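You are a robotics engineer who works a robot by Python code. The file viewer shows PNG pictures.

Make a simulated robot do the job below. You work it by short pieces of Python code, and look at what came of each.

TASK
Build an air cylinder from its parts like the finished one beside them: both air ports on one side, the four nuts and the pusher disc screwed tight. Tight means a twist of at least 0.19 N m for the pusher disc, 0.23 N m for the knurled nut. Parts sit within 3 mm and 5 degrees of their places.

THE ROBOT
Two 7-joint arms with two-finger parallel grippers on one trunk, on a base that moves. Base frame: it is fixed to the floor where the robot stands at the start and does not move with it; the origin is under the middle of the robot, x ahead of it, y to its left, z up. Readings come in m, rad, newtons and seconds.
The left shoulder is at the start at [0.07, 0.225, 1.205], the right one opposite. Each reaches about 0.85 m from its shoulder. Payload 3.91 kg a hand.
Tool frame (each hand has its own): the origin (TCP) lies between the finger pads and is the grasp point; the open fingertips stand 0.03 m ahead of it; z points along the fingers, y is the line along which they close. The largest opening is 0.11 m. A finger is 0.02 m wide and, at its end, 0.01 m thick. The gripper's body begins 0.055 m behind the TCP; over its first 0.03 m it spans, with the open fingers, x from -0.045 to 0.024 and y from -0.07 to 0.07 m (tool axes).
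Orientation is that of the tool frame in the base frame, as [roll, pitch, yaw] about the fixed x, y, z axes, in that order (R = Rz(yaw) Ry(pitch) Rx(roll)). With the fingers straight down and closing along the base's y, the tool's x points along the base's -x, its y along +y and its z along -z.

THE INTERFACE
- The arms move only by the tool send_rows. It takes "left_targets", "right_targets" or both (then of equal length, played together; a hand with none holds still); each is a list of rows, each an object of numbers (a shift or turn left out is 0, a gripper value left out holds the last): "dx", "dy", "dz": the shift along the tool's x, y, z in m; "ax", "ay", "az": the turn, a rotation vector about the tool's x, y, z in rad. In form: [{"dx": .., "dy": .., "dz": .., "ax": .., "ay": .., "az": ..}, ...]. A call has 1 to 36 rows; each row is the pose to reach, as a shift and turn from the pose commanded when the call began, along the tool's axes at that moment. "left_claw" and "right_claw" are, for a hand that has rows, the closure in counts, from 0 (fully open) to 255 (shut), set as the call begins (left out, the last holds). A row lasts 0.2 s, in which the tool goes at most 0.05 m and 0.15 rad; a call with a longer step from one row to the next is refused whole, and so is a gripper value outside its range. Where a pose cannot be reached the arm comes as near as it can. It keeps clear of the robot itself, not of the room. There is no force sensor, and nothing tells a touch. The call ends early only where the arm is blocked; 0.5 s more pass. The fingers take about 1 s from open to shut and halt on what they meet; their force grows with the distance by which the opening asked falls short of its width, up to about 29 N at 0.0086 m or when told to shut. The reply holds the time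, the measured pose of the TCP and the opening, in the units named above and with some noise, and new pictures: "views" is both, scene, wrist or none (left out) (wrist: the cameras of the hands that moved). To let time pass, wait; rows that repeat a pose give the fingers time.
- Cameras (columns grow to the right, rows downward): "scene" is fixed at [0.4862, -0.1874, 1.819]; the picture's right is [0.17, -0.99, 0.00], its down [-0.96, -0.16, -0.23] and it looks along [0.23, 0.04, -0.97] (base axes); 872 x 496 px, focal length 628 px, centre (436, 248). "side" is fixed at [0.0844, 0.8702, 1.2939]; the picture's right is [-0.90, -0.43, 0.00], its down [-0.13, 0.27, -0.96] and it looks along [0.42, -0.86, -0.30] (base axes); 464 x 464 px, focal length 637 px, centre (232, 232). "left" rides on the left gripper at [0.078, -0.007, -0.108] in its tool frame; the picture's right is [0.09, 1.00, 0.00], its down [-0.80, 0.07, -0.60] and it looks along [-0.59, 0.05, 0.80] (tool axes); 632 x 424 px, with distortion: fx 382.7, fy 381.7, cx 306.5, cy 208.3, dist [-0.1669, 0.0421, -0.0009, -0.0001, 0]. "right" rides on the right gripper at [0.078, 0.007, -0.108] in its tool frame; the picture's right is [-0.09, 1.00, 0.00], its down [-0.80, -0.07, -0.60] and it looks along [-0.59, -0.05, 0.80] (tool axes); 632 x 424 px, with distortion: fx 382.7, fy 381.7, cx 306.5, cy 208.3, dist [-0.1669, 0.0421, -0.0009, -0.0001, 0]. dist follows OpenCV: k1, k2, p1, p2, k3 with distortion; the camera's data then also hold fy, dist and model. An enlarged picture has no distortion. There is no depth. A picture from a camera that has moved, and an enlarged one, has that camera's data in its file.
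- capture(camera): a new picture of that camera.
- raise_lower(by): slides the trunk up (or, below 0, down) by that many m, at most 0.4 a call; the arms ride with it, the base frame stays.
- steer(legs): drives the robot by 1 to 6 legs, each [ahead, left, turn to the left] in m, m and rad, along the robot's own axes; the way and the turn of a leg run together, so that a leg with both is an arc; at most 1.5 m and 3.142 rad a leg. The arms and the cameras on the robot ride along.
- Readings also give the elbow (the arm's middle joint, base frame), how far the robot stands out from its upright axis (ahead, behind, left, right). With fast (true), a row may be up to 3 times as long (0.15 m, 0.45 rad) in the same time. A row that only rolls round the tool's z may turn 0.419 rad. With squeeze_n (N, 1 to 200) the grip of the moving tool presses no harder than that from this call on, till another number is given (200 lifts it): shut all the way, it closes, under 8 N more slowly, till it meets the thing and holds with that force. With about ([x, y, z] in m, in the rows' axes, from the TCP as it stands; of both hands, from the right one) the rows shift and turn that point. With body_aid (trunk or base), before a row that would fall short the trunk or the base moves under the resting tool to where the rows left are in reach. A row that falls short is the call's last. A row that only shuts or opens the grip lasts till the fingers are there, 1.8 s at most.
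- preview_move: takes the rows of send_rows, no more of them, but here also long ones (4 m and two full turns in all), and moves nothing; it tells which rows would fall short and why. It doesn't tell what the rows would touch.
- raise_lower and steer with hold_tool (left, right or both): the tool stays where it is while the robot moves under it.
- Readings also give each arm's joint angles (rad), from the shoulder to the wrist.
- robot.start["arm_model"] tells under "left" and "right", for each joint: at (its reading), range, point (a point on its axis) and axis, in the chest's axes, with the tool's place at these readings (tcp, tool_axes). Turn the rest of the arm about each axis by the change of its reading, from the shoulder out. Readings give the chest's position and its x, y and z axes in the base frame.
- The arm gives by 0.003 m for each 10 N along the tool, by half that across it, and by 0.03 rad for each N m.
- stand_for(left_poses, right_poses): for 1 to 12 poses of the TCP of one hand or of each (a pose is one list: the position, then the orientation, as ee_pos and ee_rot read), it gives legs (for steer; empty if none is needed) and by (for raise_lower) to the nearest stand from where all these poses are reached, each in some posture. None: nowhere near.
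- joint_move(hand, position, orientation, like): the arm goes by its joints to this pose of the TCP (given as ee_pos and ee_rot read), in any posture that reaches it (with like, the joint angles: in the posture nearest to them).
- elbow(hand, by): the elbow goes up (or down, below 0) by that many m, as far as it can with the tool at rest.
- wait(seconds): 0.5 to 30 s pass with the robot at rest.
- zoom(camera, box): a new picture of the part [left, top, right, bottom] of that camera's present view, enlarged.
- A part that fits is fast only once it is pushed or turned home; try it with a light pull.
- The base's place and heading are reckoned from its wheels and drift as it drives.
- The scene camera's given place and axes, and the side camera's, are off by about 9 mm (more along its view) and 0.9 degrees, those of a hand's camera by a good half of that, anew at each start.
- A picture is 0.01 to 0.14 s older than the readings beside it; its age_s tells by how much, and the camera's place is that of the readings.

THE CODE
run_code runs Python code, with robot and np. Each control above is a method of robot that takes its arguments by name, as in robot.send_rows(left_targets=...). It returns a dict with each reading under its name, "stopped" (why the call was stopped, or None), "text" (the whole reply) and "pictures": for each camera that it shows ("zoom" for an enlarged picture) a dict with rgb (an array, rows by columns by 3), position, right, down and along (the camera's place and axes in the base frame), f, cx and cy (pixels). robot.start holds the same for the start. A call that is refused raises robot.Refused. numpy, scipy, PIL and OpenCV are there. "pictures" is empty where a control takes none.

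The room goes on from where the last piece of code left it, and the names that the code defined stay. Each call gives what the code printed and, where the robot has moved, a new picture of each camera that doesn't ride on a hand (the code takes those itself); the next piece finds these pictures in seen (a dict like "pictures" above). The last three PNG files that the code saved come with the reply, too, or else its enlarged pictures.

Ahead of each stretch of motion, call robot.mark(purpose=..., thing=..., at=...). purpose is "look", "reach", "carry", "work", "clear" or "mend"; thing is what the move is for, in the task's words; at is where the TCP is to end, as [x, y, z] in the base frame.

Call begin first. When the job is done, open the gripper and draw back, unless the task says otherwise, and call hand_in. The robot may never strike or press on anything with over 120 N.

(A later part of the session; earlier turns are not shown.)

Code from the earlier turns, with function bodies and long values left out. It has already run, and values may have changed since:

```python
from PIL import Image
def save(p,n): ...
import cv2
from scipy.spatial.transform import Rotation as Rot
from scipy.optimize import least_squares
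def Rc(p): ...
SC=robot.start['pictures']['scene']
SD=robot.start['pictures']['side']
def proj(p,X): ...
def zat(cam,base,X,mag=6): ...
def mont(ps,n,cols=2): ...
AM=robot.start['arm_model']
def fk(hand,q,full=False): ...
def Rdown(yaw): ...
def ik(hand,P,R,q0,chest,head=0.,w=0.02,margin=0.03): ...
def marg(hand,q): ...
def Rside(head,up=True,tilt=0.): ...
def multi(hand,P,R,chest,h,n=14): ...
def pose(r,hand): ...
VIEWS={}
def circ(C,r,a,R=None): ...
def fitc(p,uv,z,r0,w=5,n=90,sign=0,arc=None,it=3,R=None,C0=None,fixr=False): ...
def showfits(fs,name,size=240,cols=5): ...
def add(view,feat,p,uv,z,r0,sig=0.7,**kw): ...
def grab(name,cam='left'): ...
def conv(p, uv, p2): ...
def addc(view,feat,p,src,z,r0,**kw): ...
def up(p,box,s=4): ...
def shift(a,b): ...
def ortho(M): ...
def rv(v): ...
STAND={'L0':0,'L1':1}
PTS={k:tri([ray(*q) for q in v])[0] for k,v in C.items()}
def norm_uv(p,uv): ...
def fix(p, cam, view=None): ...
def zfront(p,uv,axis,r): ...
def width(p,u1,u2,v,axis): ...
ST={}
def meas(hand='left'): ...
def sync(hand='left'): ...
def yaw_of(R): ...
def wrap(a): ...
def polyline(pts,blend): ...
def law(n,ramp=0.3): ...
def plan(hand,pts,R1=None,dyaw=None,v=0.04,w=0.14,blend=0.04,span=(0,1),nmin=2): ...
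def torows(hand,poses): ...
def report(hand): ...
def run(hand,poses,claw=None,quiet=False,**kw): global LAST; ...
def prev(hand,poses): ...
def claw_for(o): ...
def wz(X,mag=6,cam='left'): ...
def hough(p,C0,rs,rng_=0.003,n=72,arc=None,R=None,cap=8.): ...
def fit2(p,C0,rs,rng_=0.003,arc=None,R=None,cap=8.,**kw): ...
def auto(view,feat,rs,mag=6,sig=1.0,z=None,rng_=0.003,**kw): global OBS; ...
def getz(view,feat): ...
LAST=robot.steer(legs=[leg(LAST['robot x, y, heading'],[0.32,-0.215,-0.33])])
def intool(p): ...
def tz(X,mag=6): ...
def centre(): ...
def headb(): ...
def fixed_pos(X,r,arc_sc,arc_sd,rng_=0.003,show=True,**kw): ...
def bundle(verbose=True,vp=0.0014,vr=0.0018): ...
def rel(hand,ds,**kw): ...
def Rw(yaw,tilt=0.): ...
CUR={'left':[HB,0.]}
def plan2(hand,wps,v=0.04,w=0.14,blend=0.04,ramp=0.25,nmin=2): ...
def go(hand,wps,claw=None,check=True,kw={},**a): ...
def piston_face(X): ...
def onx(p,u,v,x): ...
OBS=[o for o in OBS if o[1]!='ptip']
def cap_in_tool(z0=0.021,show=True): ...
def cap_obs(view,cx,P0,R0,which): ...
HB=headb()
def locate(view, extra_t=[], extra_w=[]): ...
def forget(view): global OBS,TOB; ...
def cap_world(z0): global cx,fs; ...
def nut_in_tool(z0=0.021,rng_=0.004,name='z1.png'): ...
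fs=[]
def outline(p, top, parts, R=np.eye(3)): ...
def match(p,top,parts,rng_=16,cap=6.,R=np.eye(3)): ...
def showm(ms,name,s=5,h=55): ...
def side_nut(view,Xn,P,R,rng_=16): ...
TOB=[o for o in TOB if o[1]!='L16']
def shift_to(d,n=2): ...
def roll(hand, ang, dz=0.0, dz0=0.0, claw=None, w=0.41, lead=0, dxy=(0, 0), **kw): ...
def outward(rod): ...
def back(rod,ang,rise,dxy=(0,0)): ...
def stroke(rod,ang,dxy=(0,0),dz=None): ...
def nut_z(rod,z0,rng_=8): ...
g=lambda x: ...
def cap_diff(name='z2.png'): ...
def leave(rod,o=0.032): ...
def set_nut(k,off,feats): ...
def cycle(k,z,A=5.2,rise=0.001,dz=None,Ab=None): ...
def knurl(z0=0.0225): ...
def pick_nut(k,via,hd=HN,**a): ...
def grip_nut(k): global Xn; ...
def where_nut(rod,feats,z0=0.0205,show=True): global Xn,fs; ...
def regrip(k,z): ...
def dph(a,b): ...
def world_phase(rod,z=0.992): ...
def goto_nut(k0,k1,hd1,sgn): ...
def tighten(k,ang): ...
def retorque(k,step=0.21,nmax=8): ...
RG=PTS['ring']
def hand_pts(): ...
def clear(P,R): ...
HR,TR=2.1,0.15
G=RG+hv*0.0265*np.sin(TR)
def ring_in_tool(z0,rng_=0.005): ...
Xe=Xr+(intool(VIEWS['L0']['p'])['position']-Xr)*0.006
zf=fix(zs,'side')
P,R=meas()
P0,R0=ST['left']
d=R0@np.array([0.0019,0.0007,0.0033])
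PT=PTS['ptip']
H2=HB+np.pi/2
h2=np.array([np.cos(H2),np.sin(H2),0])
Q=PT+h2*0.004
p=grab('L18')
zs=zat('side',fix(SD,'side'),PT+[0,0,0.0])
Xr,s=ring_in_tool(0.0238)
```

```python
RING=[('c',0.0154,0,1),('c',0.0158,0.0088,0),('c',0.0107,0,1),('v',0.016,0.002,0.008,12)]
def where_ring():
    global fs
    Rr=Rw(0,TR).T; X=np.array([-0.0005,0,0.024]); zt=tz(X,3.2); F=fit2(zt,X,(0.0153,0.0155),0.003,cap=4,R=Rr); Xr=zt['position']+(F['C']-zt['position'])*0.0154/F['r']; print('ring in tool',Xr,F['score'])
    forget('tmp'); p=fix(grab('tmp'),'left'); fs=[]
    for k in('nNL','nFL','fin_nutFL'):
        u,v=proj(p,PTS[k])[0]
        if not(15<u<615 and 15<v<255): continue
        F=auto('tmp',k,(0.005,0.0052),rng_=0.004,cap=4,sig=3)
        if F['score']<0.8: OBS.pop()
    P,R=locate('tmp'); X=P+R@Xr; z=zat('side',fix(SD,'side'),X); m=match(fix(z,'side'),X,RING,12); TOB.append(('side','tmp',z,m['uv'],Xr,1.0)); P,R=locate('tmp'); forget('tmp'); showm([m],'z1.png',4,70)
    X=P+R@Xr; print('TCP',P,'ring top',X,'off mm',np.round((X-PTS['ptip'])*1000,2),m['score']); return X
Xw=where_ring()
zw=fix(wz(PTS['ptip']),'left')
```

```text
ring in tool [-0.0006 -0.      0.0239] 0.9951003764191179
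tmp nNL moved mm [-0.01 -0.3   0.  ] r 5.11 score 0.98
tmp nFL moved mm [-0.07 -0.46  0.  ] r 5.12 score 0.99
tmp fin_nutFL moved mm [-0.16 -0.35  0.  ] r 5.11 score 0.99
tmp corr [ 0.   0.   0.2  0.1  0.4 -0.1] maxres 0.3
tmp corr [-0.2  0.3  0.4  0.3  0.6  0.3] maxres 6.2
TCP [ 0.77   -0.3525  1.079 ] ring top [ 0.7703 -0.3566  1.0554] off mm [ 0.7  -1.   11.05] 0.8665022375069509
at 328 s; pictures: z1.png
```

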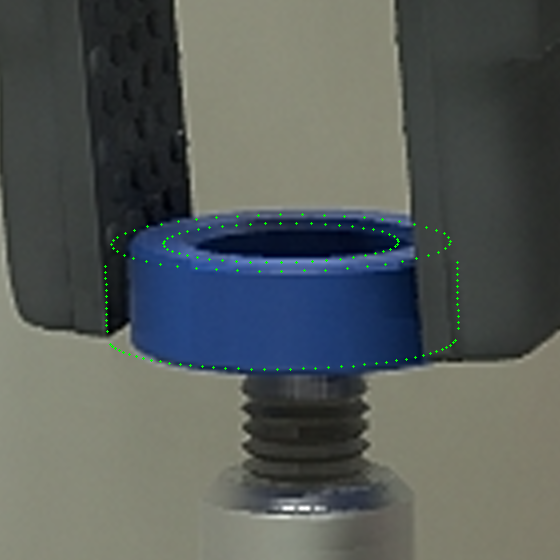

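```python
Xr=np.array([-0.0006,0,0.0239])
def locate_w(feats):
    global fs
    forget('tmp'); p=fix(grab('tmp'),'left'); fs=[]
    for k in feats:
        u,v=proj(p,PTS[k])[0]
        if not(15<u<615 and 15<v<255): continue
        F=auto('tmp',k,(0.005,0.0052),rng_=0.005,cap=4,sig=3)
        if F['score']<0.8: OBS.pop()
    P,R=locate('tmp'); forget('tmp'); return P,R
def world(zt,P,R):
    q=dict(zt); q['position']=P+R@zt['position']; q['right'],q['down'],q['along']=(R@Rc(zt)).T; return q
P,R=locate_w(['nNL','nFL','fin_nutFL'])
zw=world(tz(R.T@(PTS['ptip']-P),6),P,R); F=fit2(zw,PTS['ptip'],(0.0049,0.0049),0.002,arc=(185,365),fixr=True,cap=4); print('tip',F['C'],F['score'],PTS['ptip'],'ring',P+R@Xr)
showfits([('tip',F)],'z1.png',size=400,cols=1)
zs=fix(zat('side',fix(SD,'side'),PTS['ptip']),'side'); g=zs['rgb'].astype(float)
def edges(g,v0,v1,u0,u1):
    pr=g[v0:v1].mean(0); d=np.linalg.norm(np.gradient(pr,axis=0),axis=1); j=u0+d[u0:u1].argmax(); s=np.arange(j-1,j+2); return (s*d[s]).sum()/d[s].sum()
a,b=edges(g,285,305,200,212),edges(g,285,305,254,266); print(a,b,width(zs,a,b,295,F['C']))
a=edges(g,212,222,182,194); print(a,width(zs,a,a,217,P+R@Xr))
```

```text
tmp nNL moved mm [-0.01 -0.3   0.  ] r 5.11 score 0.98
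tmp nFL moved mm [-0.07 -0.46  0.  ] r 5.12 score 0.98
tmp fin_nutFL moved mm [-0.16 -0.34  0.  ] r 5.11 score 0.99
tmp corr [ 0.   0.   0.2  0.1  0.4 -0.1] maxres 0.3
tip [ 0.7699 -0.3557  1.0444] 0.9972971187111557 [ 0.7696 -0.3556  1.0444] ring [ 0.7701 -0.3569  1.055 ]
205.85489686117518 258.8038315379613 (np.float64(0.01941495338193185), np.float64(-0.0001150654695311823))
187.20272785864137 (np.float64(0.0), np.float64(-0.01639723228137525))
at 328 s; pictures: z1.png
```

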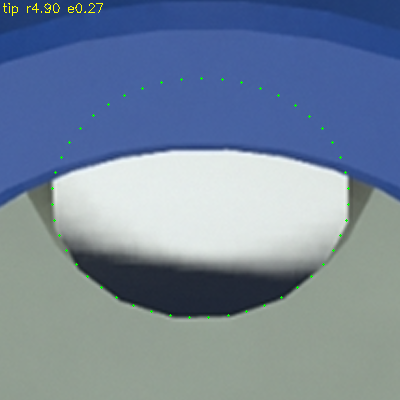

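```python
AX=np.array([0.7699,-0.3557])
def ring_now():
    Rr=Rw(0,TR).T; zt=tz(Xr,3.2); F=fit2(zt,Xr,(0.0153,0.0155),0.003,cap=4,R=Rr,arc=(-110,110)); X=zt['position']+(F['C']-zt['position'])*0.0154/F['r']
    P,R=locate_w(['nNL','nFL','fin_nutFL']); W=P+R@Xr; print('ring in tool',X,round(F['score'],2),'ring top',W,'off mm',np.round((W[:2]-AX)*1000,2)); showfits([('ring',F)],'z1.png',size=300,cols=1); return W,X
rel('left',[[-0.0002,0.0008,-0.002],[-0.0003,0.0012,-0.006],[-0.0003,0.0012,-0.009]])
W,X=ring_now(); o=(AX-W[:2])*0.9
if np.linalg.norm(o)<0.0012:
    rel('left',[[o[0],o[1],-z] for z in(0.001,0.004,0.008,0.014,0.021)])
    W,X=ring_now()
zs=zat('side',fix(SD,'side'),PT+[0,0,-0.02]); Image.fromarray(up(zs,(140,130,330,330),3)).save('z2.png')
```

```text
t=329.5 stop=None P=[ 0.7695 -0.3514  1.0706] dP(mm)=[ 0.4 -1.  -4.4] dR(mrad)=[-0.1 -1.   0.6] yaw=1.638 open=0.0301 q=[2.091, 0.391, -1.915, 1.801, -1.168, 0.393, 1.848] chestz=1.2457
tmp nNL moved mm [-0.27 -0.34  0.  ] r 5.13 score 0.99
tmp nFL moved mm [-0.13 -0.35  0.  ] r 5.14 score 0.98
tmp fin_nutFL moved mm [-0.97 -0.86  0.  ] r 5.15 score 0.99
tmp corr [ 0.1 -0.2 -0.2  0.3  0.1 -0.8] maxres 0.5
ring in tool [-0.0007  0.      0.0243] 0.99 ring top [ 0.77   -0.3555  1.0463] off mm [0.13 0.21]
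t=330.9 stop=None P=[ 0.7688 -0.3529  1.0514] dP(mm)=[-0.2 -2.3 -2.6] dR(mrad)=[ 1.5 -2.3 -1.7] yaw=1.636 open=0.0301 q=[2.053, 0.387, -1.93, 1.805, -1.147, 0.349, 1.852] chestz=1.2457
tmp nNL moved mm [-0.56 -0.71  0.  ] r 5.14 score 1.0
tmp nFL moved mm [-0.33 -0.93  0.  ] r 5.15 score 0.98
tmp fin_nutFL moved mm [-1.41 -0.92  0.  ] r 5.15 score 0.99
tmp corr [ 0.   0.   0.5  0.6  0.4 -0.9] maxres 0.6
ring in tool [-0.0007  0.      0.0242] 0.94 ring top [ 0.7697 -0.3566  1.0269] off mm [-0.21 -0.9 ]
at 331 s; pictures: scene, side, z1.png, z2.png
```

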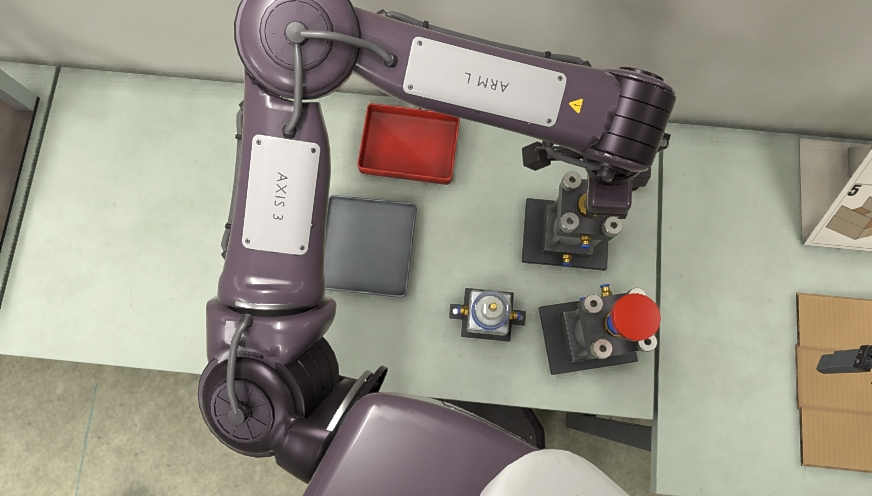

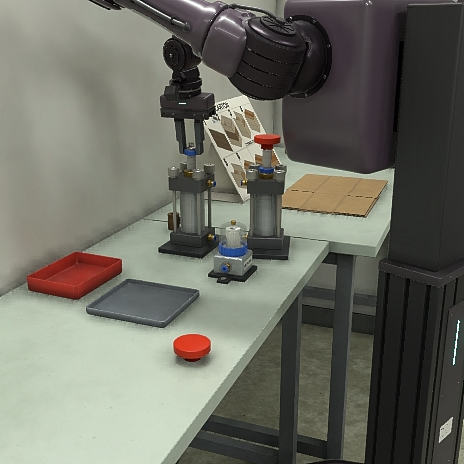

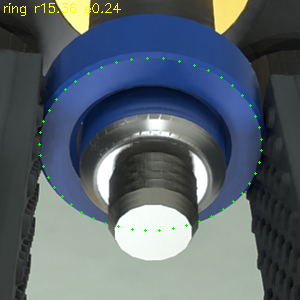

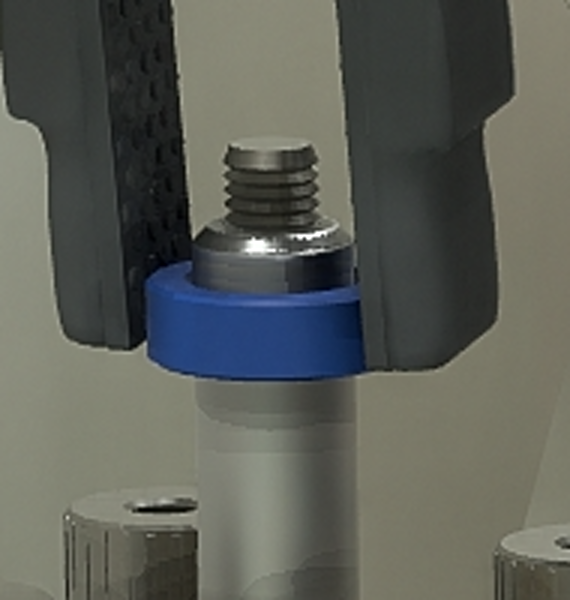

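```python
rel('left',[[0.0002,0.0006+0.0006*z/0.037,-z] for z in(0.004,0.012,0.021,0.029,0.034,0.0372)])
W,X=ring_now()
zs=zat('side',fix(SD,'side'),PT+[0,0,-0.045]); Image.fromarray(up(zs,(110,130,360,330),3)).save('z2.png')
```

```text
t=332.6 stop=None P=[ 0.7715 -0.3535  1.0134] dP(mm)=[ 2.4 -4.1 -3.4] dR(mrad)=[-4.9 -3.2 -3.1] yaw=1.634 open=0.0301 q=[1.99, 0.389, -1.976, 1.813, -1.086, 0.274, 1.848] chestz=1.2446
tmp nNL moved mm [ 1.95 -0.81  0.  ] r 5.06 score 0.98
tmp nFL moved mm [ 1.39 -1.06  0.  ] r 5.09 score 0.97
tmp corr [ 0.   0.1  0.2 -1.8  1.5  1. ] maxres 0.5
ring in tool [ 0.0012 -0.0002  0.0223] 0.95 ring top [ 0.7701 -0.3563  0.9909] off mm [ 0.21 -0.59]
at 333 s; pictures: scene, side, z1.png, z2.png
```

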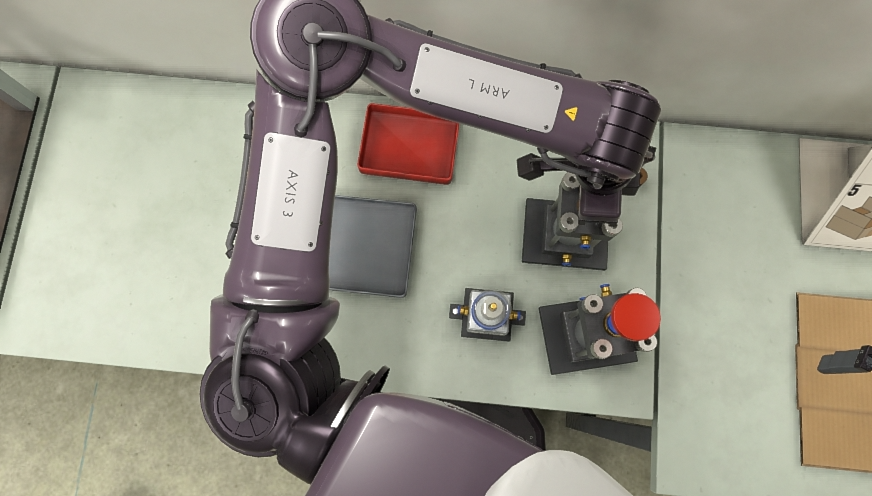

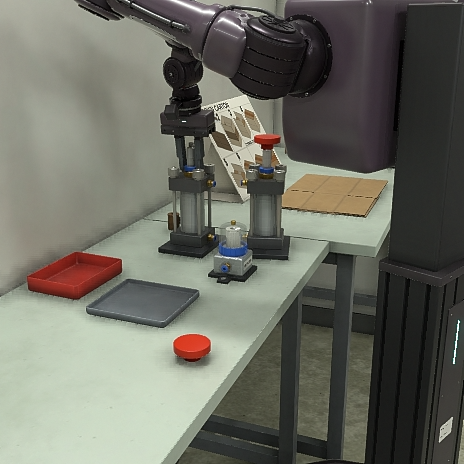

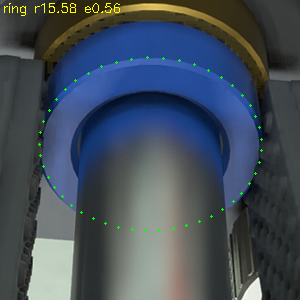

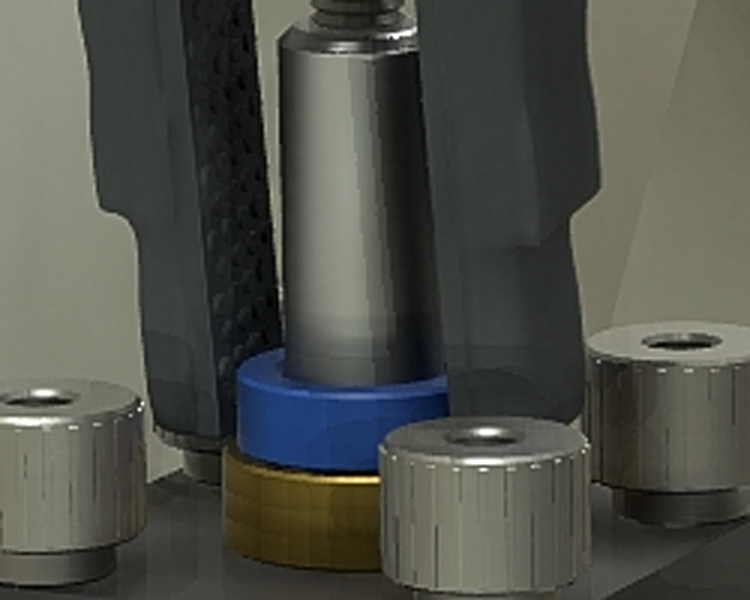

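```python
sd=fix(SD,'side'); sc=fix(SC,'scene')
a=zat('side',sd,np.array([0.77,-0.3555,1.0]),6); b=zat('side',sd,np.array([0.61,-0.408,1.01]),6)
c=robot.capture(camera='left')['pictures']['left']; d=robot.capture(camera='side')['pictures']['side']
mont([a,b,d],'z1.png',3); save(c,'z2.png')
save(robot.capture(camera='scene')['pictures']['scene'],'z3.png')
```

```text
at 333 s; pictures: z1.png, z2.png, z3.png
```

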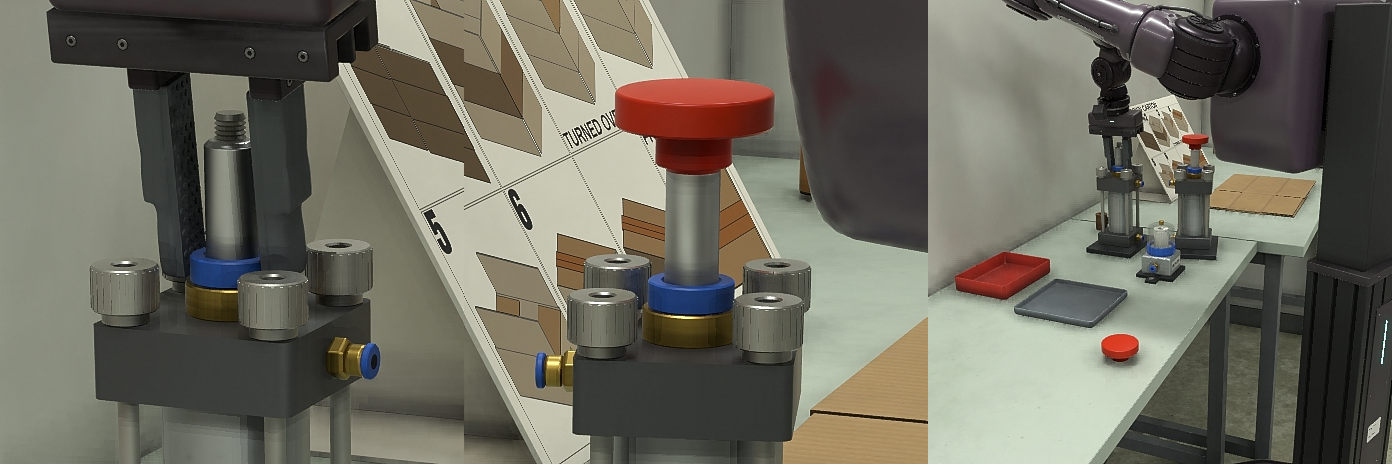

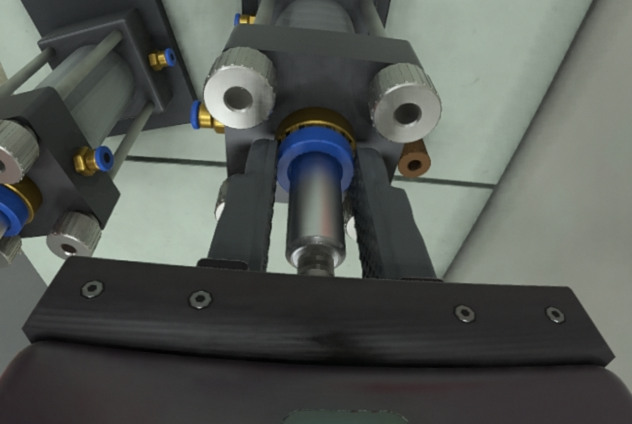

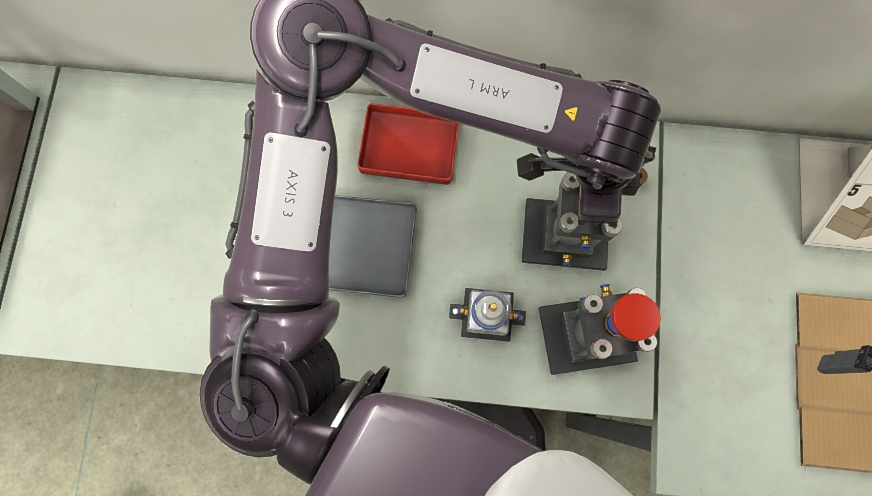

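```python
import time
for h in('left','right'): print(h,np.round(AM[h]['range'],2).tolist())
qL=np.array(LAST['left_joint angles']); qR=np.array(LAST['right_joint angles'])
P,R,pts,axs=fk('left',qL,True); print(np.round(pts,3),np.round(P,3))
ch=np.array(LAST['chest position']); hd=LAST['robot x, y, heading'][2]
Pd=np.array([0.524,0.098,0.846])
print(robot.stand_for(left_poses=[[0.524,0.098,0.846,np.pi,0,2.55]])['text'])
for dz in(0,0.1,0.19):
  for yaw in (2.55,):
    s=multi('left',Pd,Rdown(yaw),ch+[0,0,dz],hd,n=10)
    print(dz,yaw,[(np.round(q,2).tolist(),round(marg('left',q),2)) for q in s])
```

```text
left [[-1.15, 2.97], [-0.4, 2.57], [-2.57, 2.57], [0.03, 2.51], [-1.47, 1.47], [-2.01, 2.01], [-3.0, 3.0]]
right [[-1.15, 2.97], [-0.4, 2.57], [-2.57, 2.57], [0.03, 2.51], [-1.47, 1.47], [-2.01, 2.01], [-3.0, 3.0]]
[[ 0.066  0.157  0.   ]
 [ 0.066  0.227  0.   ]
 [ 0.142  0.261  0.034]
 [ 0.329  0.323  0.109]
 [ 0.423  0.065  0.03 ]
 [ 0.448  0.058 -0.04 ]
 [ 0.452  0.05  -0.094]] [ 0.461  0.03  -0.228]
legs: []
by: 0.0
0 2.55 [([0.89, 2.2, -2.08, 2.49, -0.5, -0.44, 1.22], np.float64(0.03)), ([1.47, 0.24, 2.29, 2.45, 1.17, -0.59, 1.85], np.float64(0.06)), ([1.95, 0.67, 2.3, 2.48, 0.63, -0.46, 1.66], np.float64(0.03)), ([-0.27, 2.1, -1.3, 2.49, 0.04, -0.41, 1.43], np.float64(0.02))]
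0.1 2.55 [([0.02, 1.69, -1.53, 2.19, -0.07, -0.5, 1.36], np.float64(0.32)), ([2.56, 1.42, 2.17, 2.19, -0.01, -0.5, 1.41], np.float64(0.32)), ([1.03, -0.14, 2.35, 2.13, 1.1, -0.89, 2.47], np.float64(0.22))]
0.19 2.55 [([-0.06, 1.4, -1.45, 1.88, -0.06, -0.48, 1.33], np.float64(0.63)), ([-0.89, -0.08, 0.61, 1.84, -0.71, -0.9, -0.13], np.float64(0.26)), ([2.62, 1.77, 2.2, 1.88, -0.11, -0.48, 1.25], np.float64(0.35))]
at 333 s; pictures: scene, side
```

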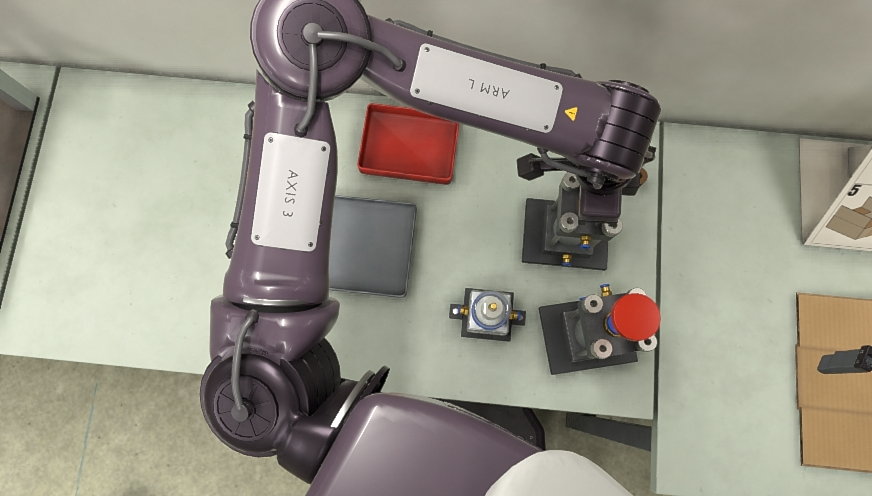

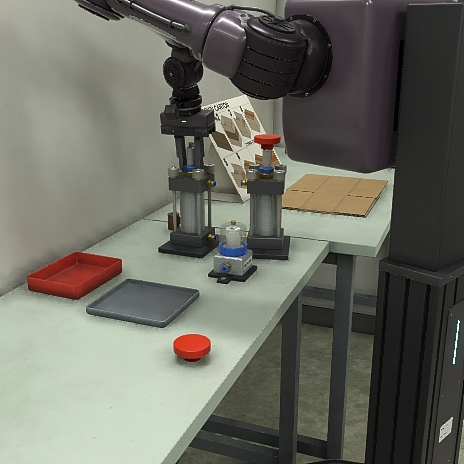

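```python
sync('left')
ST0=dict(ST);CUR0={k:list(v) for k,v in CUR.items()}
for up_ in(0.11,0.14,0.17):
  for yaw in (2.55,1.64,0.8):
    o=np.array([0,0,-up_])
    ps,_=plan2('left',[(np.array([0.68,-0.05,1.06])+o,(yaw+1.64)/2,0.05),(np.array([0.524,0.098,0.93])+o,yaw,0),(np.array([0.524,0.098,0.846])+o,yaw,0)],blend=0.1)
    print(up_,yaw,end=' '); prev('left',ps)
def track(hand,poses,q0,chest,hd):
    qs=[];q=np.array(q0)
    for P,R in poses:
        q,ep,er=ik(hand,P,R,q,chest,hd); qs.append(np.r_[q,ep,er])
    return np.array(qs)
def wpts(hand,q,chest,hd):
    P,R,pts,axs=fk(hand,q,True); Rz=Rot.from_euler('z',hd).as_matrix(); return pts@Rz.T+chest
Prod=np.array([0.77,-0.3555,1.013])
for dz in(0,0.14):
  for h_,t_ in((1.64,0),(1.4,0),(1.64,0.15)):
    Rr=Rside(h_,True,t_); Pt=Prod-Rr[:,2]*0.012
    s=multi('right',Pt,Rr,ch+[0,0,dz],hd,n=16)
    print(dz,h_,t_)
    for q in s: print('   ',np.round(q,2).tolist(),round(marg('right',q),2),'elbow',np.round(wpts('right',q,ch+[0,0,dz],hd)[3],2))
```

```text
0.11 2.55 19 rows: left hand would fall short: row 10, 11, 12, 13, 14, 15, 16, 17, 18, 19 (row 10: joint 4 at its end (1 is at the shoulder); short by 0.025 m and 0.035 rad; another posture of the arm reaches the last pose; with body_aid the robot looks for a place from which the rows are in reach)
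0.11 1.64 19 rows: left hand would fall short: row 10, 11, 12, 13, 14, 15, 16 (row 10: joint 4 at its end (1 is at the shoulder); short by 0.014 m and 0.0 rad; another posture of the arm reaches the last pose; with body_aid the robot looks for a place from which the rows are in reach)
0.11 0.8 19 rows: left hand would fall short: row 11, 12, 13, 14 (row 11: joint 3, 4 at its end (1 is at the shoulder); short by 0.03 m and 0.052 rad; another posture of the arm reaches the last pose; with body_aid the robot looks for a place from which the rows are in reach)
0.14 2.55 19 rows: every row is in reach
0.14 1.64 19 rows: every row is in reach
0.14 0.8 19 rows: every row is in reach
0.17 2.55 20 rows: every row is in reach
0.17 1.64 20 rows: every row is in reach
0.17 0.8 20 rows: every row is in reach
0 1.64 0
    [1.14, 0.62, -1.5, 1.35, -0.54, 1.17, -2.41] 0.84 elbow [ 0.48 -0.68  1.14]
    [1.21, 0.64, -1.67, 1.38, -0.23, 1.19, -2.2] 0.82 elbow [ 0.48 -0.69  1.16]
    [1.29, 0.63, -1.86, 1.39, 0.12, 1.19, -1.95] 0.71 elbow [ 0.49 -0.69  1.17]
0 1.4 0
    [1.02, 0.78, -1.46, 1.59, -0.25, 0.9, -2.21] 0.92 elbow [ 0.43 -0.71  1.13]
    [1.16, 0.78, -1.69, 1.6, 0.01, 0.91, -2.06] 0.87 elbow [ 0.44 -0.71  1.15]
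0 1.64 0.15
    [1.28, 0.65, -1.63, 1.43, -0.49, 1.08, -2.34] 0.93 elbow [ 0.49 -0.69  1.17]
0.14 1.64 0
    [1.03, 0.38, -1.76, 0.91, -0.31, 1.37, -2.5] 0.64 elbow [ 0.51 -0.63  1.24]
    [1.03, 0.37, -1.93, 0.9, 0.37, 1.37, -1.95] 0.63 elbow [ 0.51 -0.63  1.23]
0.14 1.4 0
    [0.86, 0.55, -1.52, 1.17, -0.3, 1.07, -2.5] 0.94 elbow [ 0.46 -0.66  1.21]
    [0.96, 0.55, -1.78, 1.18, 0.14, 1.08, -2.18] 0.79 elbow [ 0.47 -0.66  1.23]
    [0.92, 0.56, -1.66, 1.18, -0.07, 1.08, -2.33] 0.91 elbow [ 0.46 -0.66  1.22]
    [0.82, 0.53, -1.4, 1.14, -0.51, 1.05, -2.66] 0.94 elbow [ 0.46 -0.65  1.21]
0.14 1.64 0.15
    [1.1, 0.42, -1.74, 1.01, -0.53, 1.2, -2.64] 0.8 elbow [ 0.52 -0.64  1.25]
    [1.15, 0.44, -1.91, 1.06, -0.13, 1.22, -2.33] 0.65 elbow [ 0.52 -0.65  1.27]
at 333 s; pictures: scene, side
```

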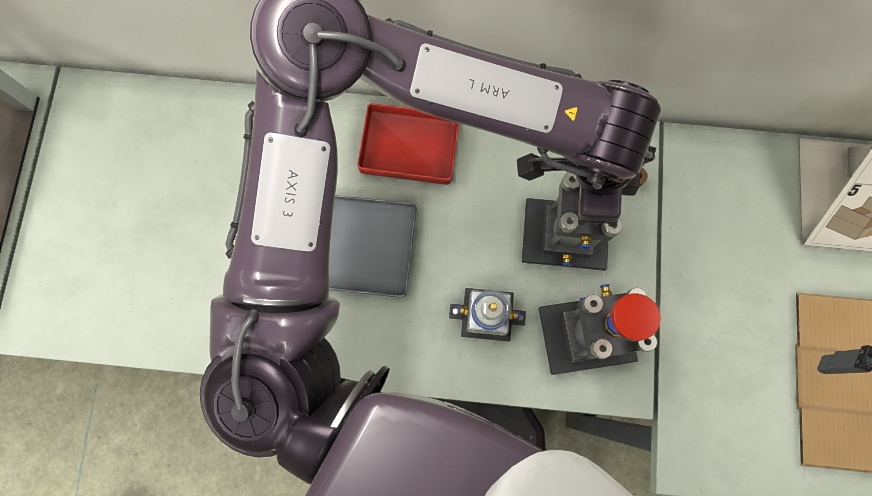

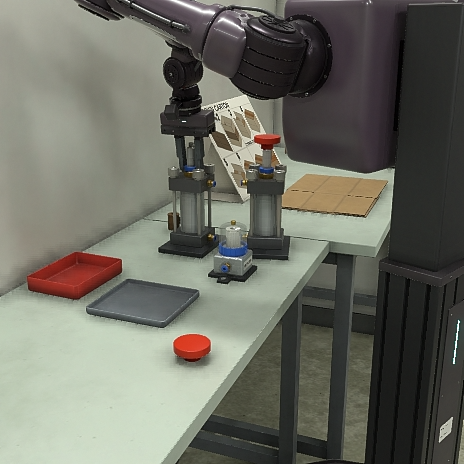

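```python
robot.mark(purpose='clear',thing='blue ring on the piston rod',at=[0.770,-0.352,1.165])
LAST=robot.send_rows(left_targets=[{}],left_claw=claw_for(0.042)); print(LAST['left_opening'],LAST['stopped'])
assert LAST['left_opening']>0.038
LAST=robot.raise_lower(by=0.15); print(LAST['text'])
sync('left'); sync('right')
a=zat('side',sd,np.array([0.77,-0.3555,1.0]),6); b=zat('side',sd,np.array([0.61,-0.408,1.01]),6); c=zat('side',sd,np.array([0.524,0.098,0.82]),6)
mont([a,b,c],'z1.png',3); save(grab('R1'),'z2.png')
```

```text
0.042 None
time_s: 336.2
left_ee_pos: [0.7726, -0.3515, 1.1615]
left_ee_rot: [3.139, 0.148, 1.633]
left_opening: 0.042
left_joint angles: [1.995, 0.382, -1.988, 1.812, -1.084, 0.279, 1.848]
left_elbow: [0.7399, -0.0287, 1.5041]
right_ee_pos: [0.5651, -0.6713, 1.276]
right_ee_rot: [3.14, -0.003, 2.803]
right_opening: 0.1096
right_joint angles: [-0.183, 2.107, 0.433, 2.114, -1.456, 0.555, 2.313]
right_elbow: [0.2717, -0.7085, 1.5488]
trunk travel left (down, up): [-0.89, 0.05]
robot x, y, heading: [0.3171, -0.2228, -0.337]
stands out: [0.526, 0.265, 0.387, 0.562]
chest position: [0.3252, -0.2243, 1.3954]
chest axes: [[0.9431, -0.3325, -0.004], [0.3326, 0.9431, 0.0013], [0.0034, -0.0026, 1.0]]
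at 336 s; pictures: scene, side, z1.png, z2.png
```

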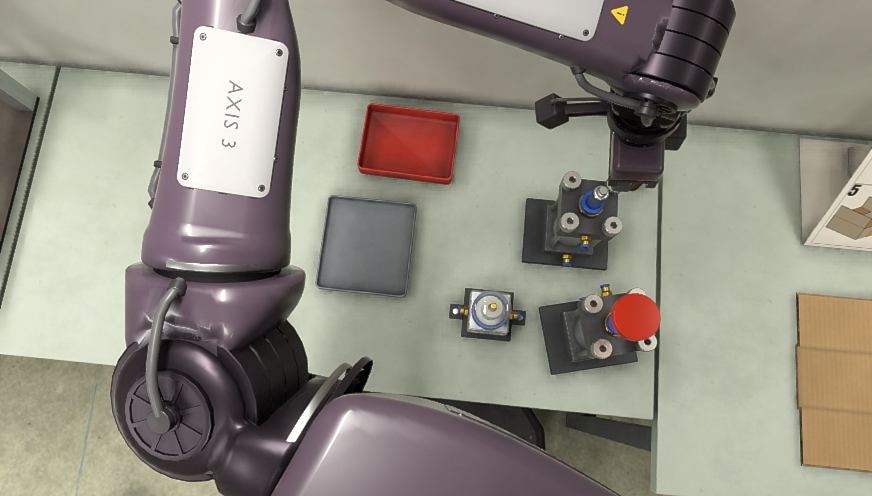

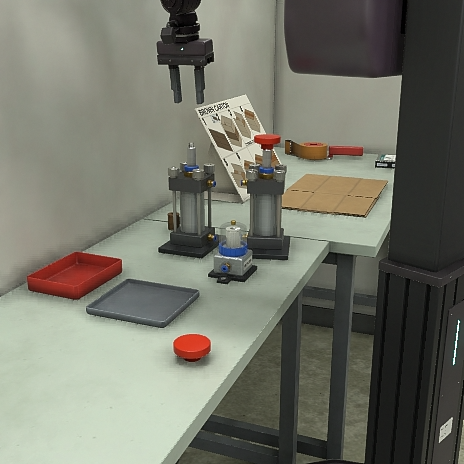

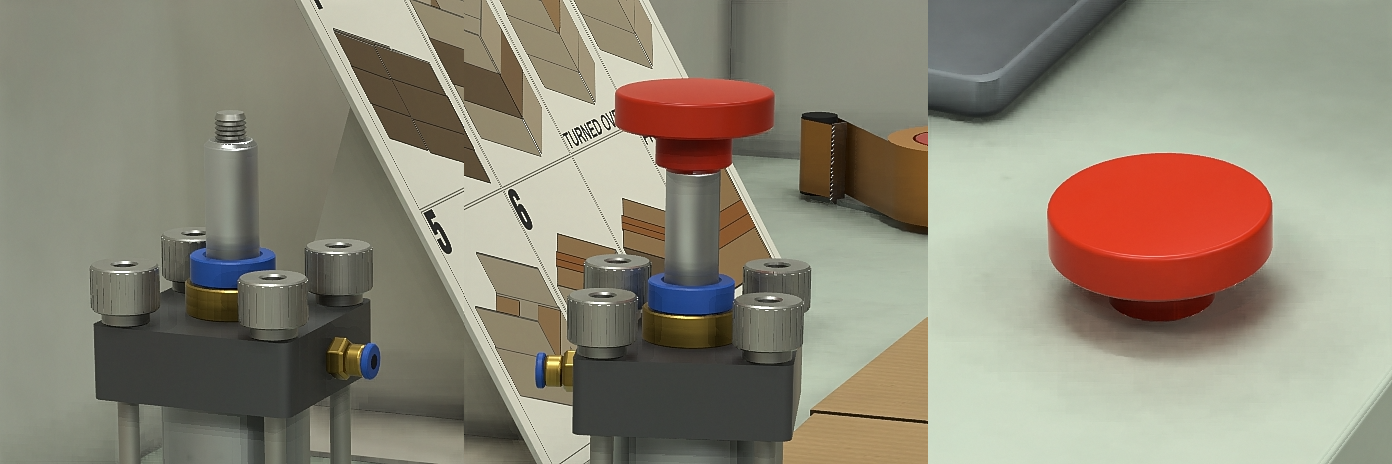

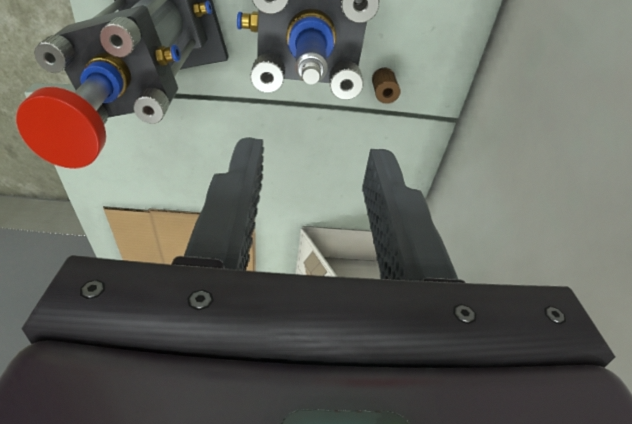

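```python
CUR['left']=[1.635,0.15]
robot.mark(purpose='reach',thing='pusher disc',at=[0.524,0.098,0.843])
ok=go('left',[(np.array([0.68,-0.05,1.06]),2.1,0.05),(np.array([0.524,0.098,0.93]),2.55,0),(np.array([0.524,0.098,0.885]),2.55,0)],claw=claw_for(0.08),blend=0.1)
print(LAST['text'])
p=grab('D1'); save(p,'z2.png')
c=zat('side',sd,np.array([0.524,0.098,0.85]),4); save(c,'z1.png')
```

```text
t=341.0 stop=None P=[0.5217 0.0954 0.8822] dP(mm)=[-2.3 -2.6 -2.8] dR(mrad)=[-6.9  3.1  1.3] yaw=2.551 open=0.08 q=[0.803, 1.655, -2.286, 2.147, -0.098, -0.508, 1.311] chestz=1.3957
time_s: 341.0
left_ee_pos: [0.521, 0.0951, 0.8827]
left_ee_rot: [-3.134, 0.004, 2.549]
left_opening: 0.08
left_joint angles: [0.803, 1.655, -2.286, 2.147, -0.098, -0.508, 1.311]
left_elbow: [0.547, 0.2576, 1.3918]
right_ee_pos: [0.5658, -0.6685, 1.2775]
right_ee_rot: [3.141, -0.001, 2.801]
right_opening: 0.1096
right_joint angles: [-0.194, 2.108, 0.433, 2.107, -1.449, 0.55, 2.313]
right_elbow: [0.274, -0.7095, 1.5525]
left joints allow a turn about the tool's z of: [4.189, -1.571]
trunk travel left (down, up): [-0.89, 0.05]
robot x, y, heading: [0.317, -0.2228, -0.337]
stands out: [0.433, 0.265, 0.593, 0.559]
chest position: [0.323, -0.2221, 1.3957]
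chest axes: [[0.9431, -0.3326, -0.0019], [0.3326, 0.9431, -0.0003], [0.0018, -0.0004, 1.0]]
at 341 s; pictures: scene, side, z2.png, z1.png
```

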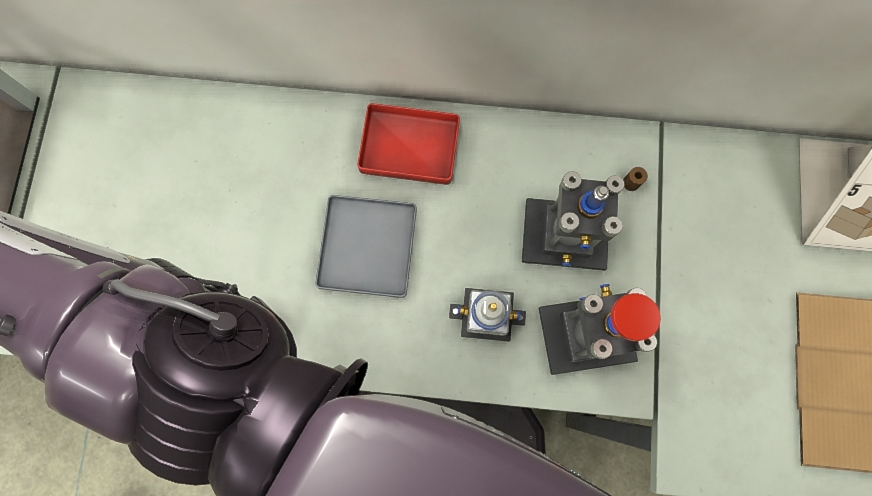

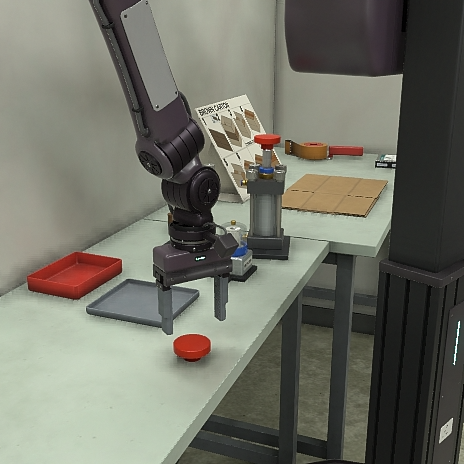

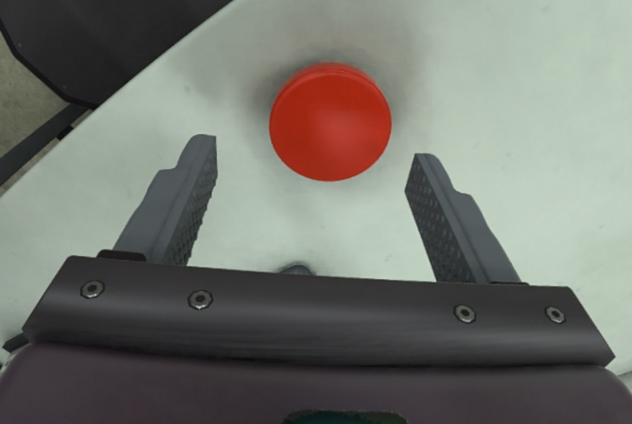

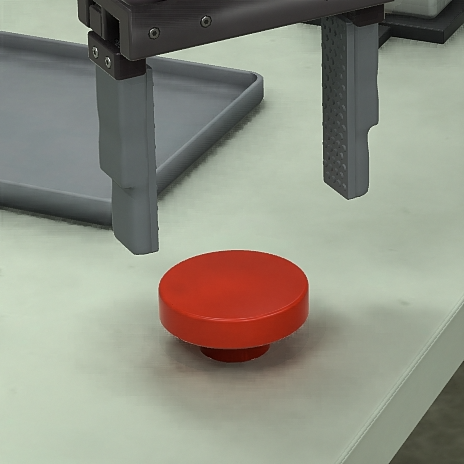

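```python
from skimage import measure as _m
```

```text
Traceback (most recent call last):
  File "code116", line 1, in <module>
    from skimage import measure as _m
ModuleNotFoundError: No module named 'skimage'
at 341 s; pictures: none, as the robot has not moved
```

```python
from scipy.spatial import ConvexHull
from scipy.ndimage import map_coordinates, gaussian_filter
def redness(p):
    im=gaussian_filter(p['rgb'].astype(float),(0.6,0.6,0)); return (im[...,0]-0.5*(im[...,1]+im[...,2]))/(im.sum(2)/3+20)
def hull_pts(p,C,r,h,R=np.eye(3),ch=0.0004,n=120):
    a=np.linspace(0,2*np.pi,n,endpoint=False); U=np.stack([np.cos(a),np.sin(a),0*a],1)
    X=np.concatenate([U*(r-ch),U*r+[0,0,-ch],U*r+[0,0,-h+ch],U*(r-ch)+[0,0,-h]])@R.T+C
    uv=proj(p,X); return uv[ConvexHull(uv).vertices]
def sdist(poly,pts):
    a=poly; b=np.roll(poly,-1,0); t=b-a; t/=np.linalg.norm(t,axis=1)[:,None]+1e-12; nrm=np.stack([t[:,1],-t[:,0]],1)
    return ((pts[:,None]-a[None])*nrm[None]).sum(2).max(1)
def red_edge(p,c0,rmax,n=180):
    # first red->not red crossing along rays from c0, at the largest colour gradient
    red=redness(p); im=gaussian_filter(p['rgb'].astype(float),(0.6,0.6,0)); out=[]
    for a in np.linspace(0,2*np.pi,n,endpoint=False):
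        s=np.arange(0,rmax,0.25); q=c0+np.outer(s,[np.cos(a),np.sin(a)]); v=map_coordinates(red,[q[:,1],q[:,0]],order=1,cval=9)
        k=np.argmax(v<0.35)
        if k<20 or k>len(s)-20: continue
        col=np.stack([map_coordinates(im[...,j],[q[k-16:k+16,1],q[k-16:k+16,0]],order=1) for j in range(3)],1)
        d=col[-1]-col[0]; w=np.clip((col-col[0])@d/(d@d),0,1); out.append(c0+(s[k-16]+(1-w).sum()*0.25-0.125)*np.array([np.cos(a),np.sin(a)]))
    return np.array(out)
def fit_disc(views,C0,r,h,R=np.eye(3),free=(1,1,1,0,0),sig=None):
    free=np.array(free,bool); x0=np.r_[C0,r,h]
    def f(y):
        x=x0.copy(); x[free]=y; return np.concatenate([sdist(hull_pts(p,x[:3],x[3],x[4],R),E) for p,E in views])
    s=least_squares(f,x0[free],loss='cauchy',f_scale=1.0,x_scale=1e-3,diff_step=None); x=x0.copy(); x[free]=s.x
    return x,np.median(np.abs(s.fun))
def draw(p,polys=[],pts=[]):
    im=p['rgb'].copy()
    for P_ in polys: cv2.polylines(im,[np.round(P_*16).astype(np.int32)],True,(0,255,0),1,cv2.LINE_AA,4)
    for E in pts:
        for u in E: cv2.circle(im,tuple(np.round(u).astype(int).tolist()),1,(0,0,255),-1)
    return im
zs=fix(zat('side',sd,np.array([0.524,0.098,0.82]),6),'side'); Es=red_edge(zs,proj(zs,PTS['disc'])[0],200)
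xs,e=fit_disc([(zs,Es)],PTS['disc'],0.028,0.012,free=(1,1,0,1,1)); print('side',np.round(xs,4),e)
P,R=meas('left'); zt=tz(R.T@(xs[:3]-P),2.5); Et=red_edge(zt,proj(zt,R.T@(xs[:3]-P))[0],260)
FL=np.diag([1,-1,-1.])
xt,e=fit_disc([(zt,Et)],R.T@(xs[:3]-P),xs[3],xs[4],R=R.T); print('tool',np.round(xt,4),e,'expected',np.round(R.T@(xs[:3]-P),4))
xt2,e=fit_disc([(zt,Et)],R.T@(xs[:3]-P),0.028,0.012,R=R.T); print('tool',np.round(xt2,4),e)
mont([draw(zs,[hull_pts(zs,xs[:3],xs[3],xs[4])],[Es]),draw(zt,[hull_pts(zt,xt[:3],xt[3],xt[4],R.T)],[Et])],'z1.png')
```

```text
side [0.5239 0.0981 0.8283 0.0284 0.0122] 0.09201532308647468
tool [0.0047 0.0072 0.0552 0.0284 0.0122] 0.11507558041395302 expected [-0.0002  0.0039  0.0538]
tool [0.0057 0.0069 0.0529 0.028  0.012 ] 0.11336619261014624
at 341 s; pictures: z1.png
```

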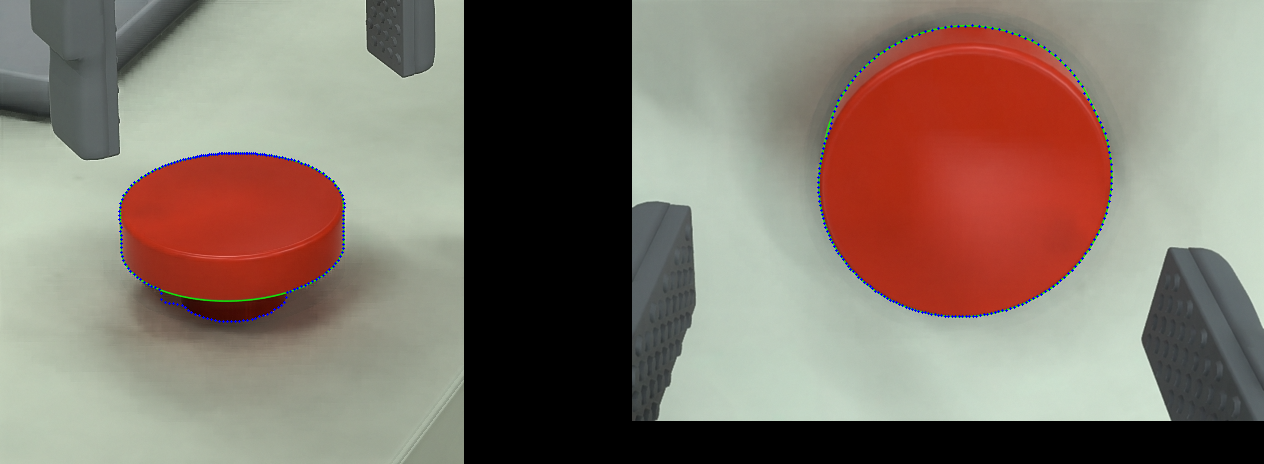

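```python
P,R=meas('left'); 
d=R@np.array([0.0050,0.0072,0.0545])+np.array([0,0,0.0150]); print(d)
P0,R0=ST['left']
u=law(4); run('left',[(P0+np.r_[d[:2]*min(1,k*1.6),d[2]*k],R0) for k in u],claw=claw_for(0.07))
P,R=meas('left'); zt=tz(np.array([0,0,0.015]),2); Et=red_edge(zt,proj(zt,np.array([0,0,0.015]))[0],260)
for r_ in(0.028,0.0284):
    xt,e=fit_disc([(zt,Et)],np.array([0,0,0.015]),r_,0.012,R=R.T); print('tool',np.round(xt,4),e)
zs=fix(zat('side',sd,np.array([0.524,0.098,0.83]),6),'side')
mont([zs,draw(zt,[hull_pts(zt,xt[:3],xt[3],xt[4],R.T)],[Et])],'z1.png')
print(TOB[:6] and [(o[0],o[1],np.round(o[4],4).tolist()) for o in TOB][:12])
```

```text
[-0.0003  0.0084 -0.0396]
t=342.3 stop=None P=[0.5215 0.1027 0.8423] dP(mm)=[-2.1 -3.7 -3.1] dR(mrad)=[-8.4  2.7  1.3] yaw=2.551 open=0.0701 q=[0.745, 1.522, -2.293, 2.023, -0.023, -0.48, 1.361] chestz=1.3916
tool [0.0015 0.001  0.0149 0.028  0.012 ] 0.11930649944452232
tool [0.0005 0.0011 0.0166 0.0284 0.012 ] 0.10878255582811752
[('left', 'L1', [0.0095, -0.055, 0.03]), ('left', 'L1', [-0.0095, -0.055, 0.03]), ('left', 'L1', [0.0095, 0.055, 0.03]), ('left', 'L1', [-0.0095, 0.055, 0.03]), ('side', 'L1', [0.0, -0.055, 0.03]), ('side', 'L0', [0.0, -0.055, 0.03]), ('scene', 'L5', [-0.0006, -0.0002, 0.1]), ('side', 'L5', [-0.0006, -0.0002, 0.1]), ('scene', 'L6', [-0.0006, -0.0002, 0.1]), ('side', 'L6', [-0.0006, -0.0002, 0.1]), ('scene', 'L12', [-0.0296, 0.0296, 0.022]), ('scene', 'L12', [-0.0296, -0.0297, 0.0221])]
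at 342 s; pictures: scene, side, z1.png
```

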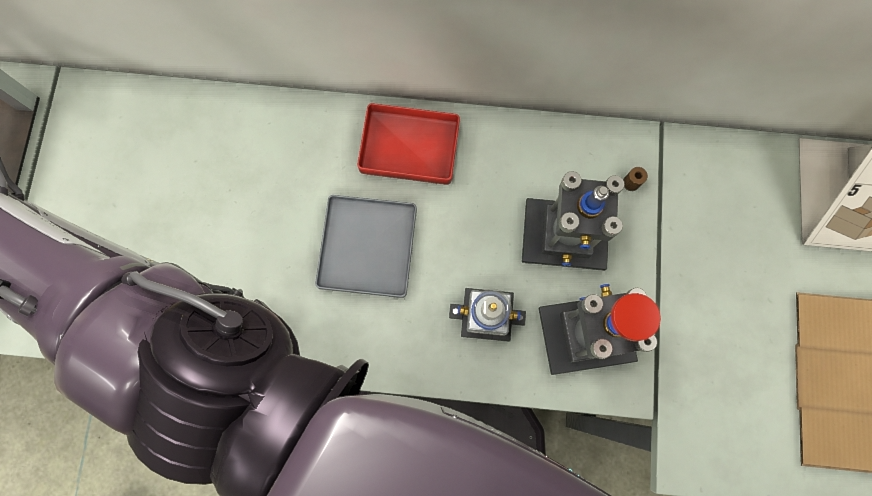

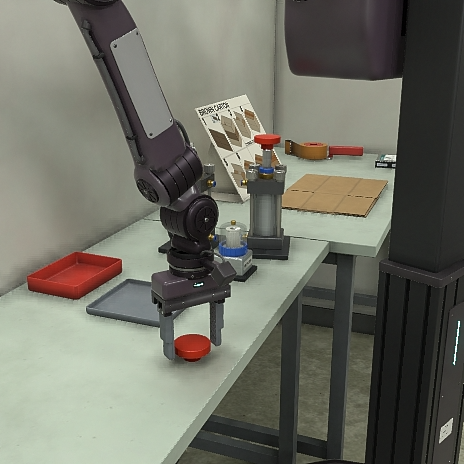

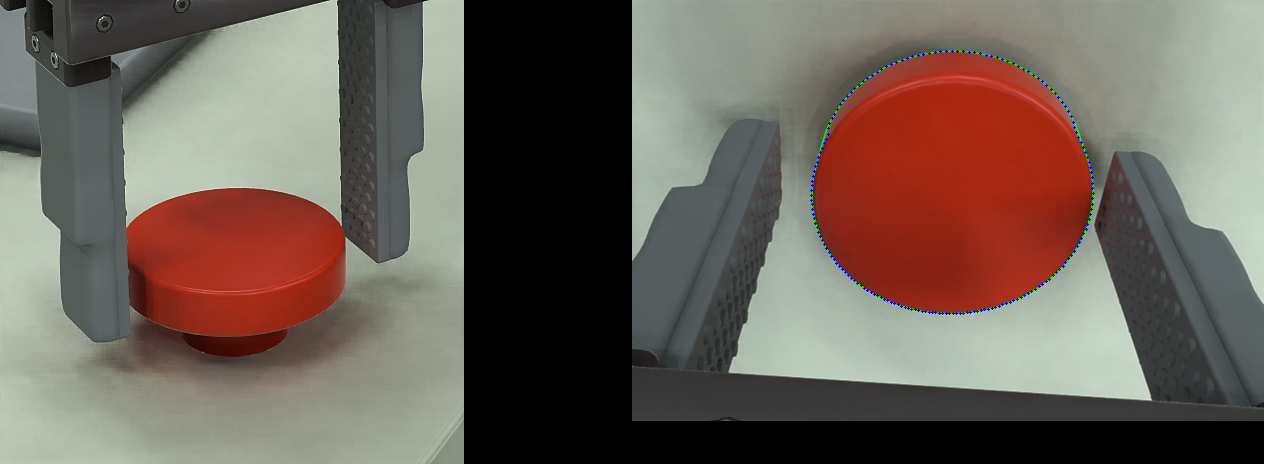

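```python
P,R=meas('left')
def f(x):
    Pm=x[:3]; Xd=R.T@(xs[:3]-Pm)
    e1=(proj(zs,[Pm+R@[0.0095,-0.035,0.03],Pm+R@[0.0095,0.035,0.03]])-np.array([[129,338],[378,262]])).ravel()
    e1b=(proj(zs,[Pm+R@[0.0095,0.035,0.03],Pm+R@[0.0095,-0.035,0.03]])-np.array([[129,338],[378,262]])).ravel()
    e1=e1 if np.abs(e1).sum()<np.abs(e1b).sum() else e1b
    return np.r_[e1/1.5,sdist(hull_pts(zt,Xd,x[3],0.012,R.T),Et)/3]
s=least_squares(f,np.r_[xs[:3]+[0,0,0.016],0.028],x_scale=1e-3,loss='soft_l1'); Xd=R.T@(xs[:3]-s.x[:3]); print(np.round(Xd,4),s.x[3],np.round(s.fun[:4],1))
assert np.abs(Xd[:2]).max()<0.003
d=R@np.r_[Xd[:2],0]
robot.mark(purpose='reach',thing='pusher disc',at=[0.5215,0.104,0.843])
rel('left',[d,d,d,d],claw=255)
print(LAST['left_opening'])
```

```text
[0.0004 0.0012 0.0168] 0.028424610274095506 [ 0.6 -2.2 -2.4  1. ]
t=343.4 stop=None P=[0.5225 0.1034 0.8428] dP(mm)=[-1.5 -4.2 -2.6] dR(mrad)=[-9.2  7.4  0.1] yaw=2.550 open=0.0564 q=[0.747, 1.524, -2.29, 2.019, -0.033, -0.471, 1.365] chestz=1.3916
0.0564
at 343 s; pictures: scene, side
```

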